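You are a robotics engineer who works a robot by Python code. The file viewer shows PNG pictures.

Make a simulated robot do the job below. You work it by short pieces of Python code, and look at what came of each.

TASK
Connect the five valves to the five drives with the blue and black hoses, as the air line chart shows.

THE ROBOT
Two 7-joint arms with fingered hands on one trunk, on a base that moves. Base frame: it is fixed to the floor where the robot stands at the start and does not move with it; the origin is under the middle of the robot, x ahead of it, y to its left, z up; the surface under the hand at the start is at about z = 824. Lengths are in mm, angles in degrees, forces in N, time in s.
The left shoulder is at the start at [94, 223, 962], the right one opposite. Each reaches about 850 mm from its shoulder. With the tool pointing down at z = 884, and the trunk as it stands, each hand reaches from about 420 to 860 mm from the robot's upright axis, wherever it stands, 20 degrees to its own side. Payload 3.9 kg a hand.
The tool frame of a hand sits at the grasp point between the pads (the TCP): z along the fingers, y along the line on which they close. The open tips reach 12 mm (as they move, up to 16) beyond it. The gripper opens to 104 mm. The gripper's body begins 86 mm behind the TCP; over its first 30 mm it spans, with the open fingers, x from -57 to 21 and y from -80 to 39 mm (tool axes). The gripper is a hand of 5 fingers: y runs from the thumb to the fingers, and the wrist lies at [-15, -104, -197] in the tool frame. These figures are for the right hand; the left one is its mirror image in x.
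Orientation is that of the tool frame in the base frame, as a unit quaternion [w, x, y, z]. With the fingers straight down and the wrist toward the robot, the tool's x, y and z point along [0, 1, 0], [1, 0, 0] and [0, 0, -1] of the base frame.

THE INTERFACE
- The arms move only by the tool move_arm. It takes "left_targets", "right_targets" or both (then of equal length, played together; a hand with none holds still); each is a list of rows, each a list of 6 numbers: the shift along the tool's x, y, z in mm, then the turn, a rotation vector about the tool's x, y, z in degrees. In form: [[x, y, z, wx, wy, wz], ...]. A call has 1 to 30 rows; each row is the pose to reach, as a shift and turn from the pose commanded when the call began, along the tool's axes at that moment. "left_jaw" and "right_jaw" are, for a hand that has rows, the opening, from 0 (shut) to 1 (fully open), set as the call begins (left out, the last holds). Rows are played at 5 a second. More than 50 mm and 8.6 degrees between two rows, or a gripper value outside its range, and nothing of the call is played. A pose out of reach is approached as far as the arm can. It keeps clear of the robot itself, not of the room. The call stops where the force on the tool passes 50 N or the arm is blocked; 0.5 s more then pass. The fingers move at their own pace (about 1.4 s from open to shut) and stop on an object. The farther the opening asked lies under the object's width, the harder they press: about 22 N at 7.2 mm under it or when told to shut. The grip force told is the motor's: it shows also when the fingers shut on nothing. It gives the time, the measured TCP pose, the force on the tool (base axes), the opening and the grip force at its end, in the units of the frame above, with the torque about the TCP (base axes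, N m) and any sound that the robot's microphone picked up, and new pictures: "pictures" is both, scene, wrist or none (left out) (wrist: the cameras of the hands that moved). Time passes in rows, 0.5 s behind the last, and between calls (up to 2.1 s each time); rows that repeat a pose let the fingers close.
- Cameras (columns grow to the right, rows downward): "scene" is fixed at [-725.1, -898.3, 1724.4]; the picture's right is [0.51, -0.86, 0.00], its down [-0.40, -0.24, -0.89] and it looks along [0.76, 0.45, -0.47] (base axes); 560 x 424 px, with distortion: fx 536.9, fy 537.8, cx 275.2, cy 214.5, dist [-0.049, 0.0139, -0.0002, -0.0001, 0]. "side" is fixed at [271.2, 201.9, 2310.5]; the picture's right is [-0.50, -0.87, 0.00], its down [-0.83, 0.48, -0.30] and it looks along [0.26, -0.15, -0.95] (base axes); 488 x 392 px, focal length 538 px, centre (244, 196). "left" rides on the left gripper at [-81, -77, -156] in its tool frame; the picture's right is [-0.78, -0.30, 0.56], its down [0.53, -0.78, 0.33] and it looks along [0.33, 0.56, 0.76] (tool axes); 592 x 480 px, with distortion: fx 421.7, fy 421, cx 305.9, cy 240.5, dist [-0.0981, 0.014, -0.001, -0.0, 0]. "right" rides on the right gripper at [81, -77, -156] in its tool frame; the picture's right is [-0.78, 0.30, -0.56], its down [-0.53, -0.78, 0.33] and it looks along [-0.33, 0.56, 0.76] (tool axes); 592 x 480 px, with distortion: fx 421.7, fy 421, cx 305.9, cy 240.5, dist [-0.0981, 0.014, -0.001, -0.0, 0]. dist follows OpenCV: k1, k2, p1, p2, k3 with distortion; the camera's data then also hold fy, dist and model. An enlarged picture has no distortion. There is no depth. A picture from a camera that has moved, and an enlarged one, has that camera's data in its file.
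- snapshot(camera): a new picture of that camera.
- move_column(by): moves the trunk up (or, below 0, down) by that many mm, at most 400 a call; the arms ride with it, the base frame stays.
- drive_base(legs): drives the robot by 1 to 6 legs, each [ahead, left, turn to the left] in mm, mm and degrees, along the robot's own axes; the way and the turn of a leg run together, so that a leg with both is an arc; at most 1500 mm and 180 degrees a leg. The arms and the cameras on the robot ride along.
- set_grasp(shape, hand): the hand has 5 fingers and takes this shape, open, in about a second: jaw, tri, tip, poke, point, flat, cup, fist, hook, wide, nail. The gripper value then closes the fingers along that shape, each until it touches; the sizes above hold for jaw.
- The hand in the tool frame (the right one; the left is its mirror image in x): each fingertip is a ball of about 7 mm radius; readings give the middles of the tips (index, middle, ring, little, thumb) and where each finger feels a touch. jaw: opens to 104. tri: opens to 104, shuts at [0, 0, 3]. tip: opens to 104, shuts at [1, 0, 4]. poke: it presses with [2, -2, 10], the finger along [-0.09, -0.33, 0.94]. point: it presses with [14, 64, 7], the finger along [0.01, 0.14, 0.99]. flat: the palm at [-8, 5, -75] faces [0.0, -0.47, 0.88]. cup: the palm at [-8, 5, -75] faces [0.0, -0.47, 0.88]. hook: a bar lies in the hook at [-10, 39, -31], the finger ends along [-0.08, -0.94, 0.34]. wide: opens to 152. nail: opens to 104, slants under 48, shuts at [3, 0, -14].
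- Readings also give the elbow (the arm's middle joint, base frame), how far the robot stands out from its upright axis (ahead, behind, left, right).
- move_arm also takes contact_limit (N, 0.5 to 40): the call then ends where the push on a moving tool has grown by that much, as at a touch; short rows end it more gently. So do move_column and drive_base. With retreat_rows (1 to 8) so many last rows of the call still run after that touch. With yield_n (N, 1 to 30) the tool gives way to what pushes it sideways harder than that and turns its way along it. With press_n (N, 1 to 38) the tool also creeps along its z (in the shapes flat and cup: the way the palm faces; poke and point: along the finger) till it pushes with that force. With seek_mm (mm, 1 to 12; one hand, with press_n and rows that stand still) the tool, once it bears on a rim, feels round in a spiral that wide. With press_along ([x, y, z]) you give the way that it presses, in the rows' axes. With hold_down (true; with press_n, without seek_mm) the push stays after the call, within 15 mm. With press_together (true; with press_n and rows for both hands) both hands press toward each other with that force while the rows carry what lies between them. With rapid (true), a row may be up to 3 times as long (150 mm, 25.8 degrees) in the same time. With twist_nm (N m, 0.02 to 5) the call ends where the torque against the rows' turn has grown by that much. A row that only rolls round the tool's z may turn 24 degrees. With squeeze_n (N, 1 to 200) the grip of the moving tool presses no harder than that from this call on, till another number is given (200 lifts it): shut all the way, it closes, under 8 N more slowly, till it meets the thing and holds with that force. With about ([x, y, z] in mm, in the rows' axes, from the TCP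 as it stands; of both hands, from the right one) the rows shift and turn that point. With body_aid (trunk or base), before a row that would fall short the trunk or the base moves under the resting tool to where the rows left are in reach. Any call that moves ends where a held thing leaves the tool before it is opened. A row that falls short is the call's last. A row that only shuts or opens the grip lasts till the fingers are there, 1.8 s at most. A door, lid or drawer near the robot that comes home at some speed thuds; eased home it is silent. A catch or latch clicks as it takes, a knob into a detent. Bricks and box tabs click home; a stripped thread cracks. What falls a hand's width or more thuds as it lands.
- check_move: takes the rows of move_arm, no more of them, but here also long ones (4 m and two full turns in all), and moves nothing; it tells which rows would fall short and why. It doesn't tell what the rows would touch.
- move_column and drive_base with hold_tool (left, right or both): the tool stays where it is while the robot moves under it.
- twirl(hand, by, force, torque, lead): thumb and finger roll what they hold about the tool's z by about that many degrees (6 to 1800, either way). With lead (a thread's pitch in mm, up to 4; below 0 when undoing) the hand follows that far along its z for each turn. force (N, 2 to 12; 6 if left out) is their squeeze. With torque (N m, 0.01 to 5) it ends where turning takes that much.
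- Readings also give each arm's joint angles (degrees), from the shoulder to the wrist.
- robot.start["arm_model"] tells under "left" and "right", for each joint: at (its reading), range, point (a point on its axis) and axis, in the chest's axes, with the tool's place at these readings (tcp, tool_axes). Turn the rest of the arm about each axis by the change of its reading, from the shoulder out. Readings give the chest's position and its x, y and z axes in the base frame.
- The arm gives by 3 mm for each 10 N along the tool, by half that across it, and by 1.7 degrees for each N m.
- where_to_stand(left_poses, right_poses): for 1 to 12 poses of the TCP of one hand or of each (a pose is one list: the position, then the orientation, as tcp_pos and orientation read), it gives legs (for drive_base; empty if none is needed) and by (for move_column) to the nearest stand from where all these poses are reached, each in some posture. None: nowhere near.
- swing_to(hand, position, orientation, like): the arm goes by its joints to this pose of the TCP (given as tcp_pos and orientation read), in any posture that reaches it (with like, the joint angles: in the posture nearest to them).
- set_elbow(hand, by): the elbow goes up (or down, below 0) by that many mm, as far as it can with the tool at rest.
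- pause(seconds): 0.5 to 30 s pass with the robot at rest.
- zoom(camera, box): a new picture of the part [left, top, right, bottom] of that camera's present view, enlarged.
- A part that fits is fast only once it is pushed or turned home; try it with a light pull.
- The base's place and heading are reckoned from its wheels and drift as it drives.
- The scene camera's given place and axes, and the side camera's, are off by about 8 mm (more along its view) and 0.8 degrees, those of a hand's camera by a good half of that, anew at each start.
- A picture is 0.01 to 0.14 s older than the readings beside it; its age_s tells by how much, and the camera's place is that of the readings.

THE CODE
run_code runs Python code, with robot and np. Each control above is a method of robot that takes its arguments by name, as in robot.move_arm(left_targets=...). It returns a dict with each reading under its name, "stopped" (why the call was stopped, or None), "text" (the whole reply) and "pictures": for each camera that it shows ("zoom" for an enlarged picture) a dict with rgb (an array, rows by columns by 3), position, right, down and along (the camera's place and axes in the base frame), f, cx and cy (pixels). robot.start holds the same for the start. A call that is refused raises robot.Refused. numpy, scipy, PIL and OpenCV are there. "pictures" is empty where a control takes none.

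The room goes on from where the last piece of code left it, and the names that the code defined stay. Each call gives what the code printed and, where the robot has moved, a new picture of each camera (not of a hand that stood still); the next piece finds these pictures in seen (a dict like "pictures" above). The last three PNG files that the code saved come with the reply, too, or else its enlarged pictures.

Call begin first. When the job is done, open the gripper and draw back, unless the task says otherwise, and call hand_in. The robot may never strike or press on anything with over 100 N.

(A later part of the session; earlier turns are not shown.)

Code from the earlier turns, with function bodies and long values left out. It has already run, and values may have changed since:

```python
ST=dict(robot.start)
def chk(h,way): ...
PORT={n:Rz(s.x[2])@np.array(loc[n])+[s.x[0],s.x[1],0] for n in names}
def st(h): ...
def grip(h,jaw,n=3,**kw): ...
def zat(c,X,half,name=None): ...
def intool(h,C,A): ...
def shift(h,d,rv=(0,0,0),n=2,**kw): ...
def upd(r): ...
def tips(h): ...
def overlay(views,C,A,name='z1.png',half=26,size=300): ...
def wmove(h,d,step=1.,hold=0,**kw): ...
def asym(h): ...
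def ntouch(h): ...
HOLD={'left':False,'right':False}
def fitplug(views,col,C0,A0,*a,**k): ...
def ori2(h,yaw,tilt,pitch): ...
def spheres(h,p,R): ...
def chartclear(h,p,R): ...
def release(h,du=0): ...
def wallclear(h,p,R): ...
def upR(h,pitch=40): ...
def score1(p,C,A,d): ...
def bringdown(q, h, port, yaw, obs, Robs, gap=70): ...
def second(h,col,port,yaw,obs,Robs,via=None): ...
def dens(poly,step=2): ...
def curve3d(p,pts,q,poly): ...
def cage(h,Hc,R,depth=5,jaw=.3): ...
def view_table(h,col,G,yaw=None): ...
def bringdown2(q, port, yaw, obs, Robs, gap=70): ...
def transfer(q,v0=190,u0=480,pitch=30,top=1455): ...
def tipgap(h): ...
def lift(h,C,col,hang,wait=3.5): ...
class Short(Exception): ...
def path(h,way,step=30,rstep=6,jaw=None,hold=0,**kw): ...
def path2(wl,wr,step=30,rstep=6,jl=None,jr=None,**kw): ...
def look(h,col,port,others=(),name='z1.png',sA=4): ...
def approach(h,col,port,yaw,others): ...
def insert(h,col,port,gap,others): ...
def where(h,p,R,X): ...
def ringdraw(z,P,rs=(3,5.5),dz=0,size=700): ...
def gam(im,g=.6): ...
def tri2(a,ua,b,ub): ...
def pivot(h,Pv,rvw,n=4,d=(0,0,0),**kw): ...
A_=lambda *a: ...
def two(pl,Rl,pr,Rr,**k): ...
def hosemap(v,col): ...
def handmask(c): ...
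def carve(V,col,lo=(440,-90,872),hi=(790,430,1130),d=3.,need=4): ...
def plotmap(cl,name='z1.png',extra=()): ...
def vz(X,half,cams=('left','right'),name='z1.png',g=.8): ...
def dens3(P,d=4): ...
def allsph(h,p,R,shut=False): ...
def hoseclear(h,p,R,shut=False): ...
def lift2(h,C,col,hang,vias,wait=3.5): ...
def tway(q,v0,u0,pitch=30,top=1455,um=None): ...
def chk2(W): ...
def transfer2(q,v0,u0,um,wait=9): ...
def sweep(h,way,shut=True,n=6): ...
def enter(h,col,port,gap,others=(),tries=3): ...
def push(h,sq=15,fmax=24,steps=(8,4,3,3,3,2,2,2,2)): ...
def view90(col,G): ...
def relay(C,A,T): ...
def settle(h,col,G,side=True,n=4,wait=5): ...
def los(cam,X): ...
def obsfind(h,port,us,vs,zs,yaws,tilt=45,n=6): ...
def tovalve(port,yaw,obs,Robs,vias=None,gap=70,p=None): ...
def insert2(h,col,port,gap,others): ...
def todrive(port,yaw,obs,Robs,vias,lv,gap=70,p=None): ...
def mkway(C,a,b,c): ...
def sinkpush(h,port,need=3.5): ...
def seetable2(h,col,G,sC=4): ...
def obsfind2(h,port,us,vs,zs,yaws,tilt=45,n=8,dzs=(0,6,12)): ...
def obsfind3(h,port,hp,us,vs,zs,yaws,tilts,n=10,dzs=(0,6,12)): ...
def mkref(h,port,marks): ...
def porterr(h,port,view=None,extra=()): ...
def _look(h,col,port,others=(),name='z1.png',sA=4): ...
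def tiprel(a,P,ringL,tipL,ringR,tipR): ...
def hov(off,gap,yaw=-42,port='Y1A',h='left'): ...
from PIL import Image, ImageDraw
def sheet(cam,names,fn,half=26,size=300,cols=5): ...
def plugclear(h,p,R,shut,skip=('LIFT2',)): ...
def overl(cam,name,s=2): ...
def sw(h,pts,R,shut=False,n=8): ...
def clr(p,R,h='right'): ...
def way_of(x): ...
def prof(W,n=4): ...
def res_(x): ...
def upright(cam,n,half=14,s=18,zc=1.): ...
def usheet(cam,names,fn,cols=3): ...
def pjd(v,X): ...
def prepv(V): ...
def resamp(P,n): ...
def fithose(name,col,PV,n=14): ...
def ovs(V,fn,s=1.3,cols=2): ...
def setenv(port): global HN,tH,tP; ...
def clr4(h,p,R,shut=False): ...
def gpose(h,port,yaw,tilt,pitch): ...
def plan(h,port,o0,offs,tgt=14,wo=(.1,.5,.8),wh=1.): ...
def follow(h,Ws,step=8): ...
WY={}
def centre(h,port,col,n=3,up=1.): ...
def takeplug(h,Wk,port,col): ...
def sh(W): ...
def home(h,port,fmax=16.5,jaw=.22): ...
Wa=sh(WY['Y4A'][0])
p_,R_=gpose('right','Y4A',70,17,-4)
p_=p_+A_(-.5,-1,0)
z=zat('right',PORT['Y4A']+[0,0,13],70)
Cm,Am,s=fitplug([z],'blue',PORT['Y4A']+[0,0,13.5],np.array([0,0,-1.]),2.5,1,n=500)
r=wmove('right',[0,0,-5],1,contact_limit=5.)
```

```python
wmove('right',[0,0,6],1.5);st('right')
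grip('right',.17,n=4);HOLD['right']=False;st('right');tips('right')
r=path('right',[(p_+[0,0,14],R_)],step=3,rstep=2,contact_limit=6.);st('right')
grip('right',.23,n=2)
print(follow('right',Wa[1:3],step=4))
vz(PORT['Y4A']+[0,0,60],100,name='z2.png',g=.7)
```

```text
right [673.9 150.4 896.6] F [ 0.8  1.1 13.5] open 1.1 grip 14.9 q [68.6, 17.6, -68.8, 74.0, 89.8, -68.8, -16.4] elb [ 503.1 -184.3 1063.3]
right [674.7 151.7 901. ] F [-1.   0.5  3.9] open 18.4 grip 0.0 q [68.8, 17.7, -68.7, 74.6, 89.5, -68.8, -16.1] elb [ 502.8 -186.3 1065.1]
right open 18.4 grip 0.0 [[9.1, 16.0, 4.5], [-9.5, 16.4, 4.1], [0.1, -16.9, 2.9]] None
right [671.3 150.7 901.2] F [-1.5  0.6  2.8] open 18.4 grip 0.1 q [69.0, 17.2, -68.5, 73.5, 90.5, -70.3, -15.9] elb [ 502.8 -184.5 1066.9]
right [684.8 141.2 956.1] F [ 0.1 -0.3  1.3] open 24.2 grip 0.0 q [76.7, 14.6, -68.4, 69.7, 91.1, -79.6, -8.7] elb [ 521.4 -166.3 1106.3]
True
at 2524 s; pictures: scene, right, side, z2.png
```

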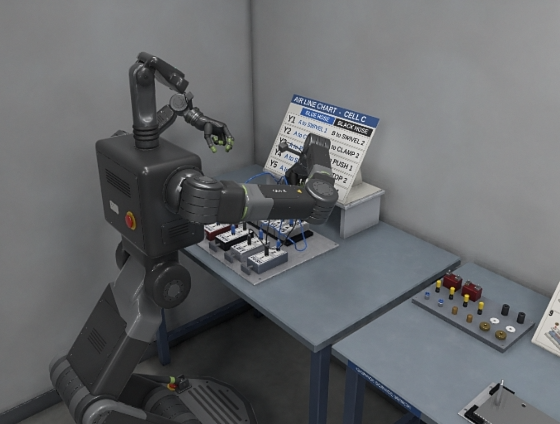

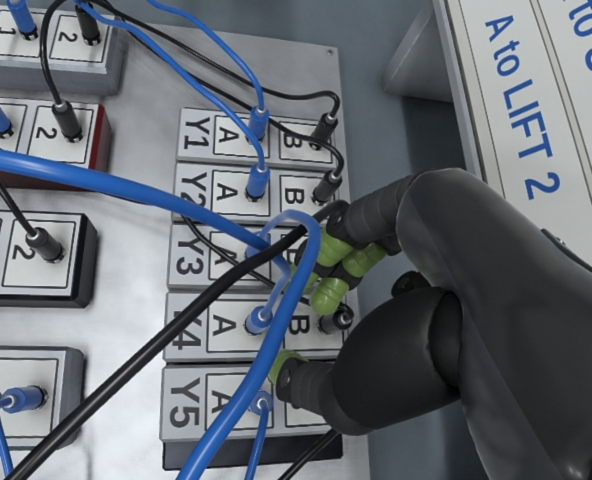

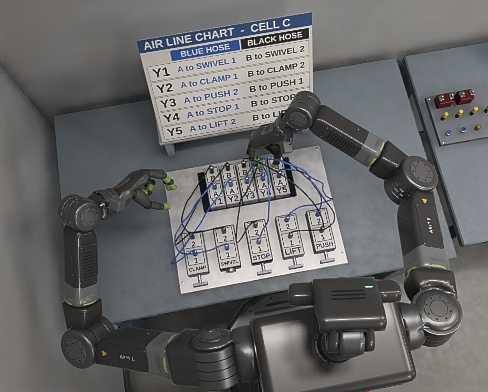

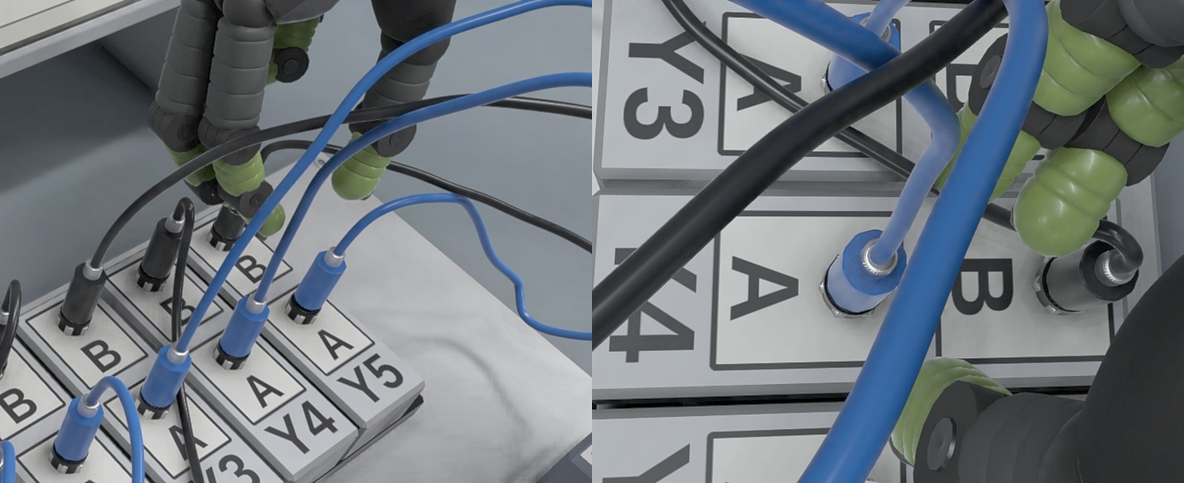

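```python
W5=sh(WY['Y5A'][0])
wy=[Wa[3],W5[3],W5[2],W5[1]]
print(chk('right',wy+[W5[0]])[:100]);print(sweep('right',wy,False))
ok=follow('right',wy[:2],step=7)
grip('right',.25,n=2)
if ok: print(follow('right',wy[2:],step=5))
vz(PORT['Y5A']+[0,0,45],75,name='z2.png',g=.7)
```

```text
every row is in reach
right fingertips at the last pose, as now bent (base frame): [[681.0, -112.0, 
{'STOP1': (3, 10), 'PUSH1': (-1, 13), 'STOP2': (21, 11), 'PUSH2': (6, 19), 'LIFT1': (10, 11), 'LIFT2': (3, 12)}
right [656.1  61.2 988.2] F [-0.4 -1.1 -0.4] open 24.2 grip 0.2 q [71.9, 40.2, -64.8, 107.1, 75.2, -66.1, 21.3] elb [ 455.2 -297.8 1099.9]
right [672.1 102.6 923.6] F [-0.   0.1 -0.3] open 25.7 grip 0.1 q [67.6, 32.8, -70.0, 100.3, 66.6, -59.9, 21.3] elb [ 472.8 -265.5 1073. ]
True
at 2534 s; pictures: scene, right, side, z2.png
```

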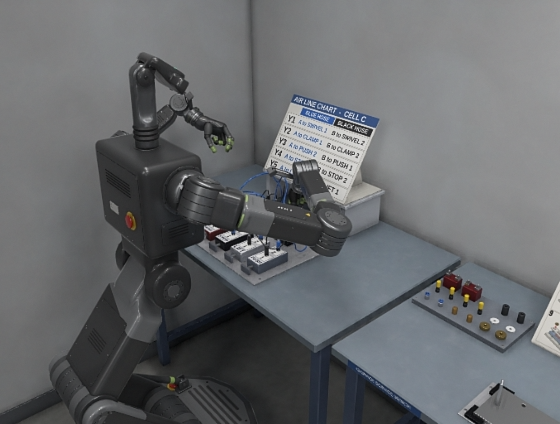

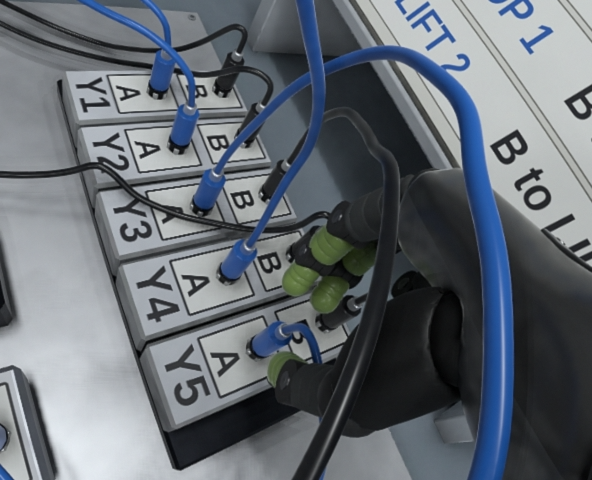

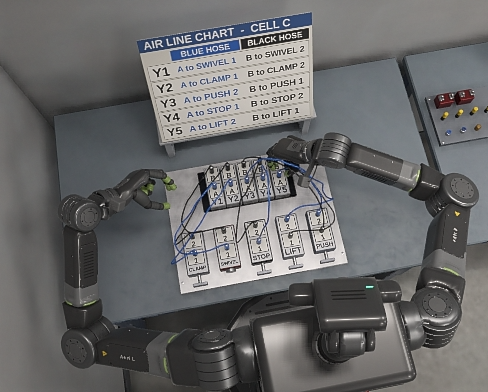

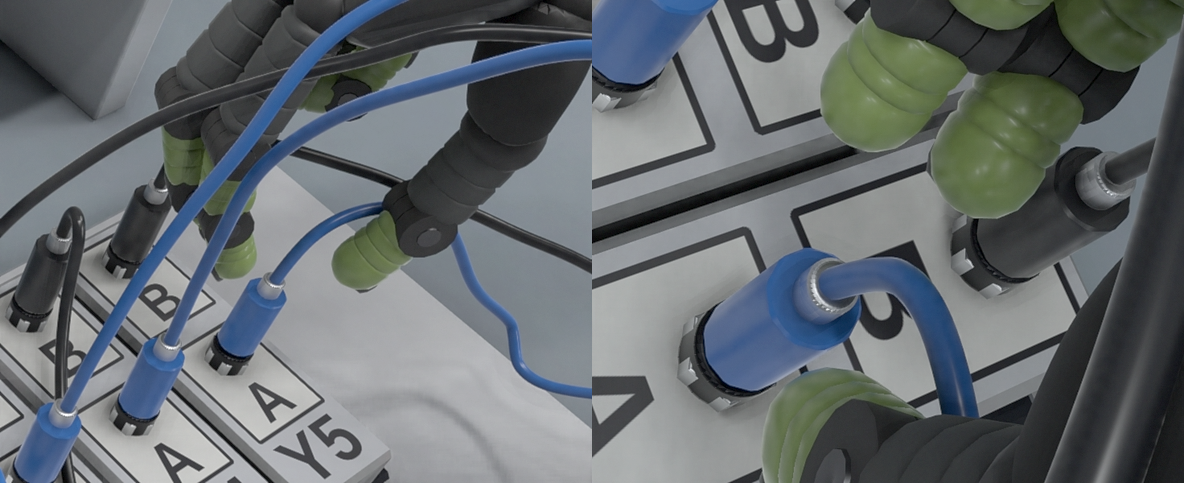

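```python
takeplug('right',W5,'Y5A','blue')
vz(PORT['Y5A']+[0,0,18],42,name='z2.png',g=.7)
```

```text
STOPPED stopped in row 7 (right hand): the force on the tool changed by as muc
stopped in row 7 (right hand): the force on the tool changed by as much as was asked; the commanded pose now lies on the row's line, as far along as the tool got
right [674.9 103.3 902.6] F [-1.2 -0.4  2. ] open 25.9 grip 0.2 q [65.6, 32.4, -71.0, 99.2, 64.5, -57.9, 20.1] elb [ 469.7 -261.3 1059.5]
at 2536 s; pictures: scene, right, side, z2.png
```

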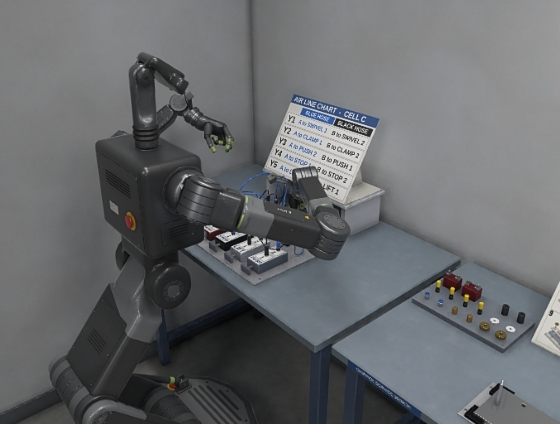

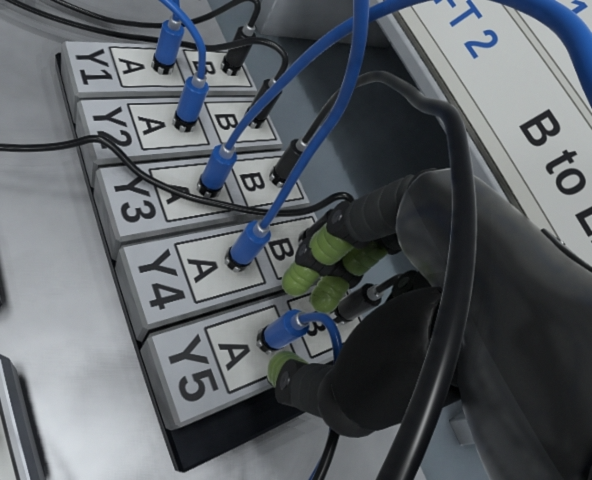

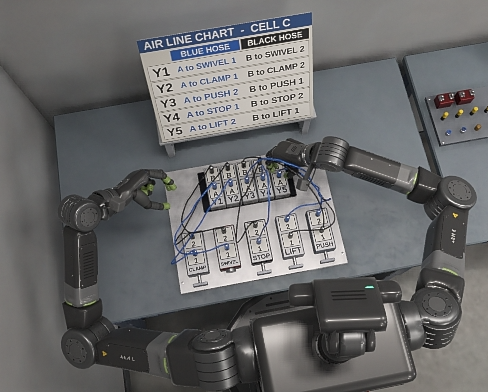

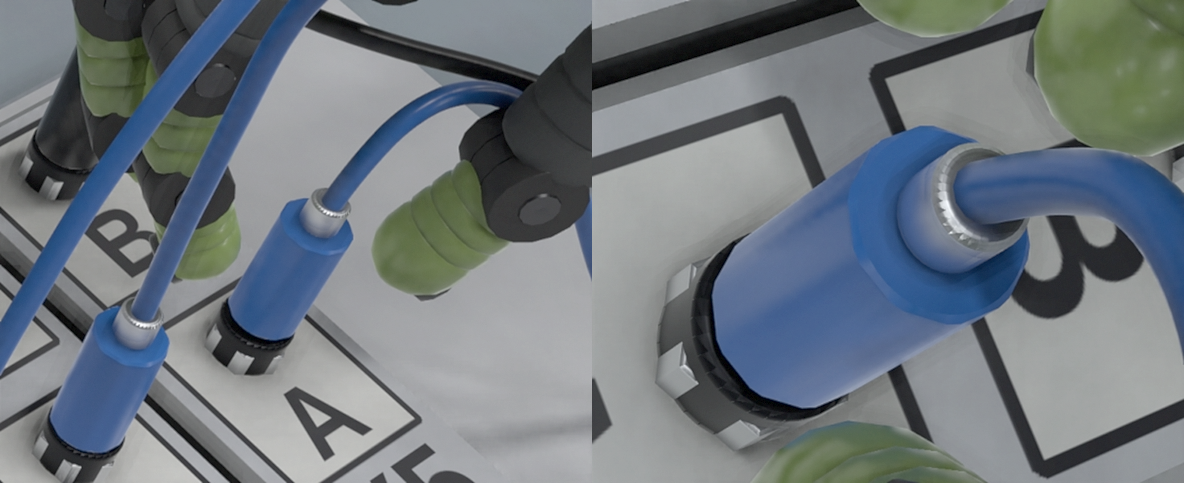

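```python
C=PORT['Y5A']+[0,0,13.5]
for i in range(2):
    z=zat('right',C,70);Cm,Am,s=fitplug([z],'blue',C,np.array([0,0,-1.]),2.5,1,n=500);ct,at=intool('right',Cm,Am);print(Cm,s,ct,at)
    e=ct-at*(ct[2]-3.7)/at[2]-A_(0,-1,3.7);print('lat',e)
    if i==0: shift('right',e+at*2.5,contact_limit=5.);st('right')
overlay([z],Cm,Am)
grip('right',0,n=6,squeeze_n=7);HOLD['right']=True;tips('right');st('right');print(asym('right'),ntouch('right'))
vz(PORT['Y5A']+[0,0,16],36,name='z2.png',g=.7)
```

```text
[672.2 104.8 891.8] 0.54 [ 1.4 -1.1 11.1] [-0.1 -0.   1. ]
lat [2.4 0.1 0. ]
right [672.8 104.6 900.9] F [-0.2 -0.5  1.5] open 25.9 grip 0.0 q [65.4, 32.3, -71.1, 99.4, 64.1, -57.7, 20.4] elb [ 468.2 -261.2 1059.9]
[671.4 104.6 893.2] 0.56 [-0.1 -1.2  7.7] [-0.1 -0.   1. ]
lat [ 0.5 -0.1  0. ]
right open 1.0 grip 6.9 [[9.9, 3.4, 3.9], [-8.3, 5.2, 2.8], [-0.6, -13.2, 3.2]] [[6.1, 0.5, 2.9], [-5.3, 1.1, 5.0], None, None, [-0.9, -8.0, 2.9]]
right [673.  104.9 900.4] F [-0.3  0.8  1.8] open 1.0 grip 6.9 q [65.4, 32.2, -71.1, 99.2, 64.2, -57.8, 20.3] elb [ 468.1 -261.8 1059.4]
-1.8000000000000003 3
at 2539 s; pictures: scene, right, side, z1.png, z2.png
```

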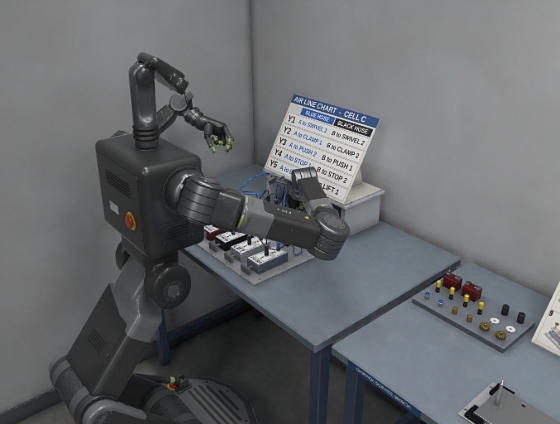

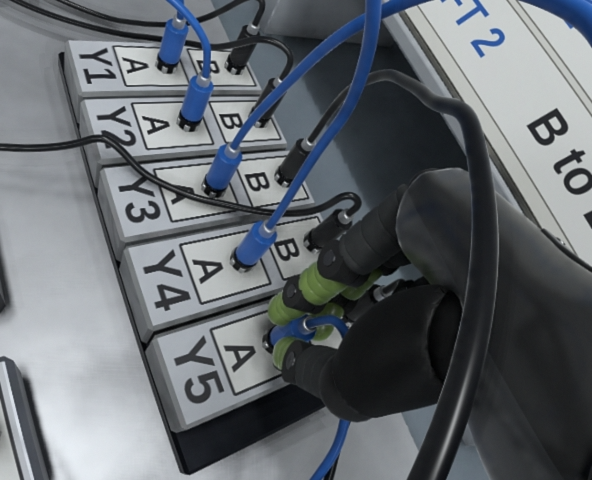

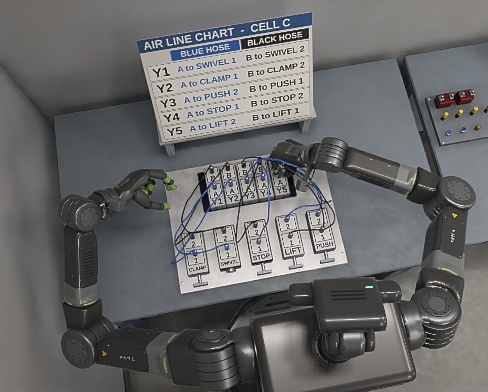

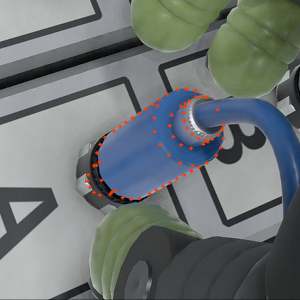

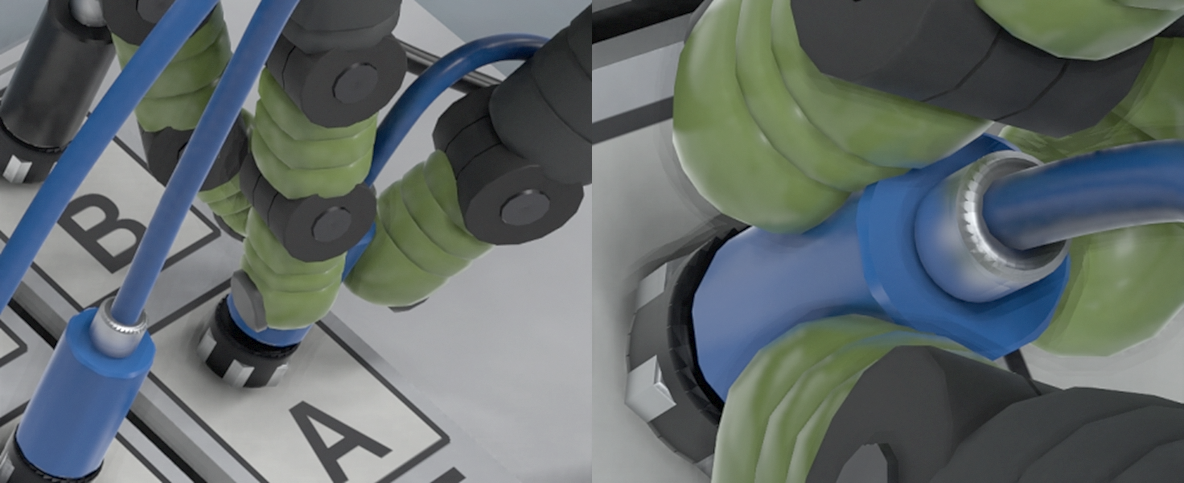

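```python
home('right','Y5A',fmax=18,jaw=.24)
vz(PORT['Y5A']+[0,0,8],26,name='z1.png',g=.6)
r=path('right',[(W5[0][0]+[0,0,10],W5[0][1])],step=3,rstep=2,contact_limit=6.);st('right')
print(follow('right',W5[1:3],step=4))
vz(PORT['Y5A']+[0,0,60],100,name='z2.png',g=.7)
```

```text
push 4 went 0.1 F [ 0.6 -1.8  6. ] grip 15.3 0.0 [] 
   push 7 went 0.5 F [-0.1 -0.8 11.1] grip 15.2 0.0 [] 
   push 9 went 1.1 F [-0.6 -1.4 13.5] grip 14.7 0.0 [] 
   push 11 went 1.4 F [-0.9 -0.5 16.7] grip 14.7 0.0 [] 
   push 13 went 1.6 F [-0.6 -0.4 18.3] grip 15.5 0.0 [] 
right open 0.0 grip 15.5 [[9.1, 2.0, 3.8], [-8.0, 7.8, 4.1], [-1.8, -11.1, 3.6]] [[5.7, 1.1, 3.9], [-4.9, 3.8, 8.9], None, None, [-1.5, -6.0, 4.2]]
right [673.3 105.5 899.7] F [-1.8  0.3  6.7] open 0.0 grip 15.2 q [65.0, 32.3, -71.0, 99.3, 63.6, -57.4, 20.2] elb [ 467.8 -261.5 1058.2]
right [673.5 105.  898.4] F [-1.1 -0.6  0.7] open 27.2 grip 0.0 q [65.0, 32.3, -70.9, 99.6, 63.4, -57.5, 20.5] elb [ 467.1 -265.3 1058.7]
right [672.1 103.1 903.7] F [ 0.7  0.4 -0.2] open 27.1 grip 0.1 q [65.4, 32.5, -70.6, 99.6, 64.6, -58.3, 20.3] elb [ 468.5 -263.6 1061.8]
right [660.4  93.3 954.3] F [ 0.8  0.1 -1.7] open 27.1 grip 0.1 q [69.2, 34.9, -67.3, 104.4, 69.2, -64.0, 23.6] elb [ 471.3 -279.7 1080.2]
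True
at 2553 s; pictures: scene, right, side, z1.png, z2.png
```

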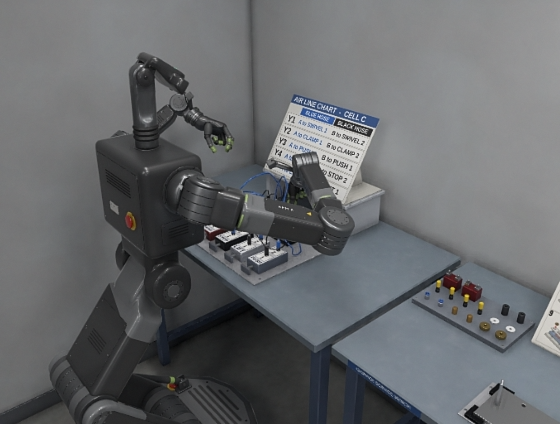

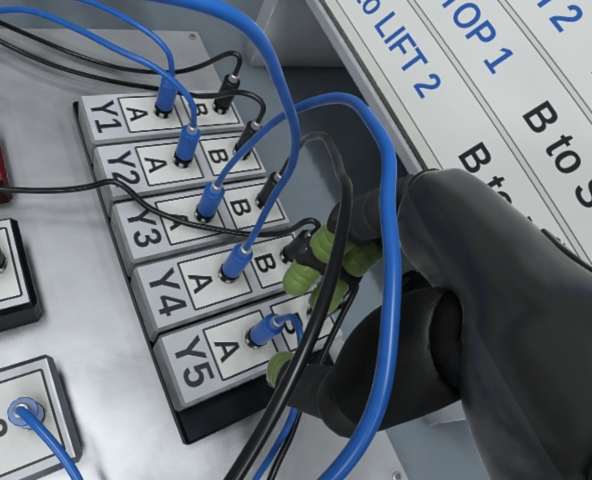

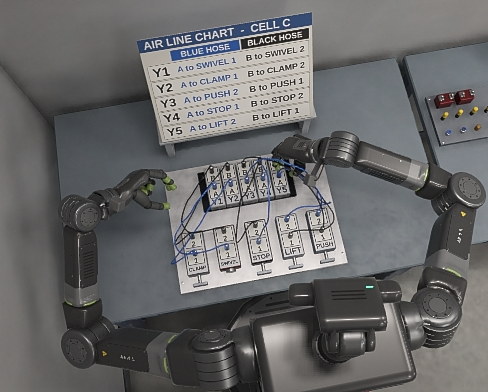

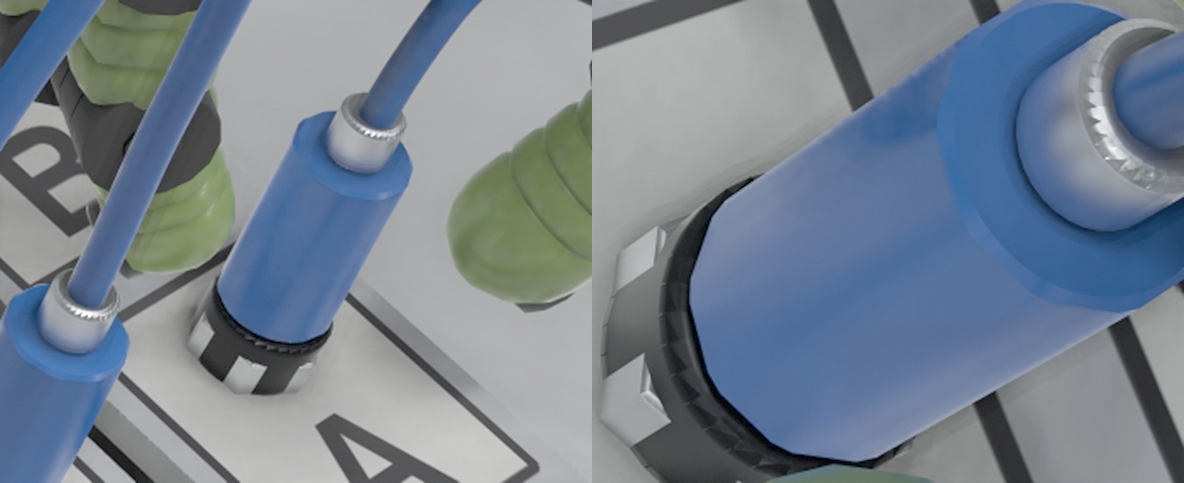

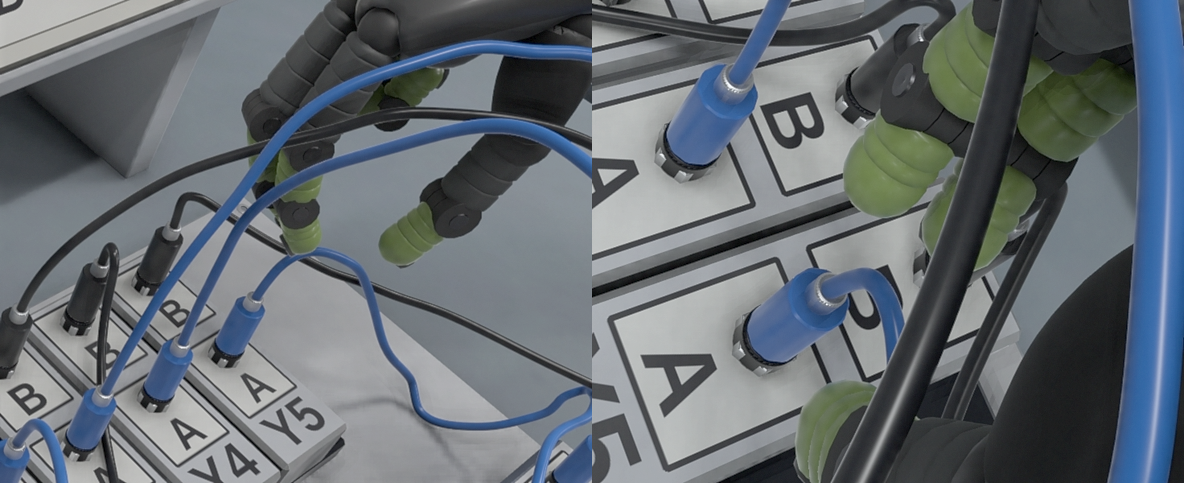

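```python
print(follow('right',W5[3:],step=7))
r=path('right',[(A_(620,-110,1040),ori2('right',45,25,10))],step=12,contact_limit=4.);st('right')
upd(robot.pause(seconds=1.5))
usheet('right',['Y3A','Y4A','Y5A','Y3B','Y4B','Y5B'],'s1.png')
usheet('left',['Y3A','Y4A','Y5A','Y3B','Y4B','Y5B'],'s2.png')
```

```text
right [ 629.7  -54.9 1036.7] F [ 0.   0.8 -0.1] open 27.1 grip 0.1 q [71.9, 58.7, -56.2, 112.1, 91.7, -69.5, 8.8] elb [ 385.4 -375.2 1130.2]
True
right [ 619.4 -111.5 1042.8] F [-0.3  0.1 -1.1] open 27.1 grip 0.1 q [61.2, 68.8, -49.6, 104.0, 116.1, -63.3, -12.0] elb [ 329.6 -403.9 1125.8]
at 2566 s; pictures: scene, right, side, s1.png, s2.png
```

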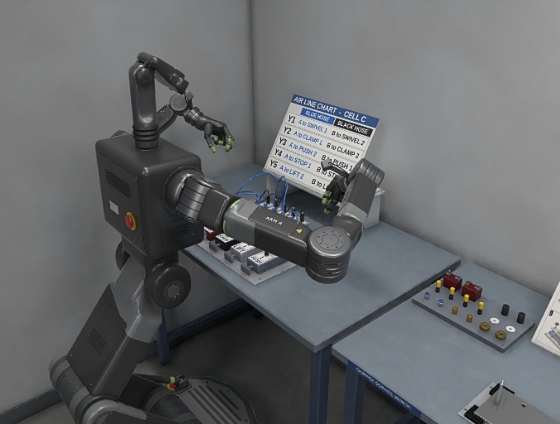

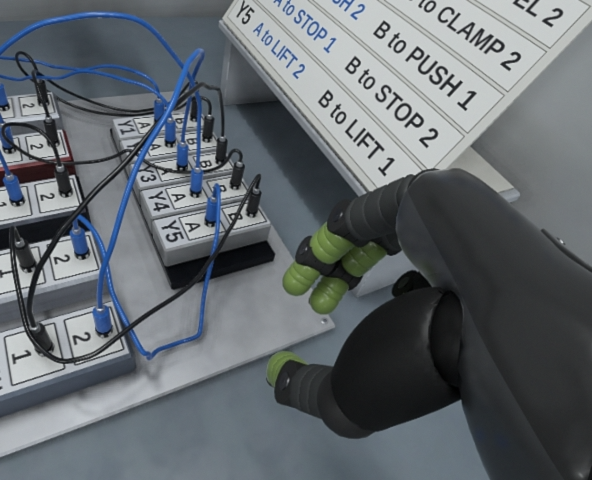

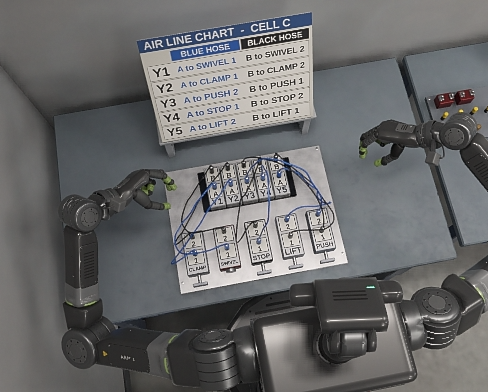

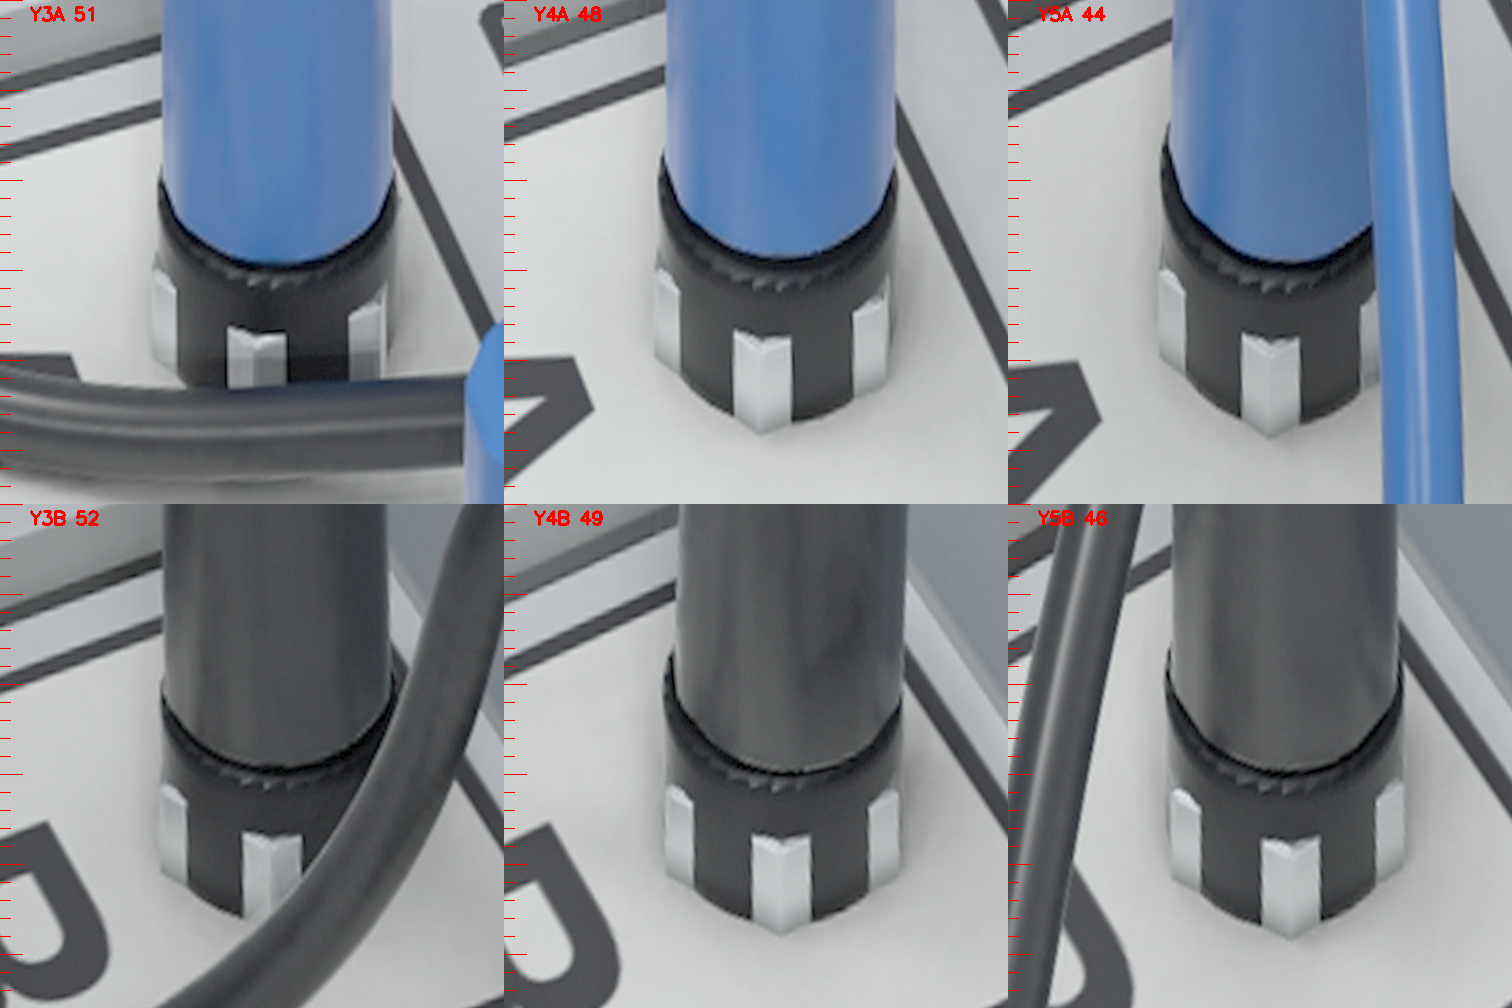

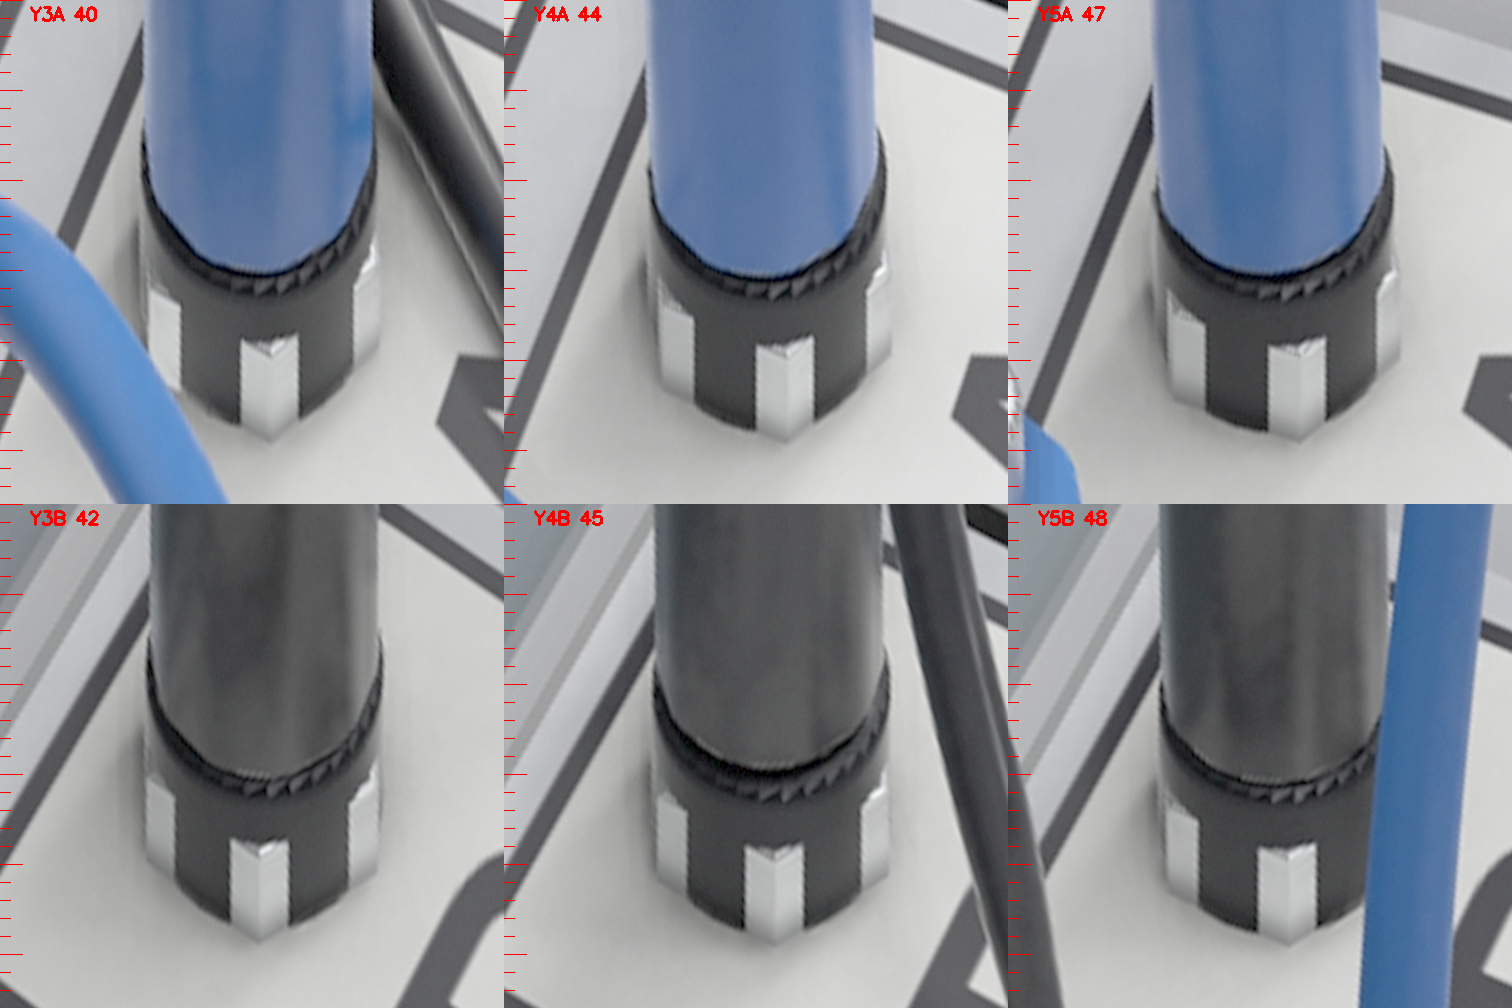

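```python
r=upd(robot.drive_base(legs=[[-150,0,0]]));print(r['stopped'],[l for l in r['text'].split('\n') if l.startswith('heard')]);st('left');st('right')
upd(robot.pause(seconds=2))
usheet('right',['STOP2','LIFT2','PUSH2','STOP1','LIFT1','PUSH1'],'s1.png')
z=robot.zoom(camera='side',box=[130,5,350,300])['pictures']['zoom']['rgb']
Image.fromarray(z).resize((int(z.shape[1]*2.6),int(z.shape[0]*2.6)),Image.LANCZOS).save('s2.png')
sheet('left',['Y1B','Y2B','CLAMP2','SWIVEL2','STOP2','Y1A','Y2A','CLAMP1','SWIVEL1','STOP1'],'s3.png')
```

```text
None []
left [ 450.2  399.9 1082.7] F [ 0.3 -0.4  1.4] open 30.3 grip 0.0 q [29.9, 60.3, -0.7, 104.2, 106.5, -81.7, 20.2] elb [ 154.7  624.8 1051.2]
right [ 472.3 -111.  1041.6] F [-0.2 -0.4  0.5] open 27.1 grip 0.1 q [60.9, 68.9, -49.4, 103.9, 116.4, -62.9, -12.5] elb [ 179.  -403.  1125.8]
at 2570 s; pictures: scene, right, left, side, s1.png, s2.png, s3.png
```

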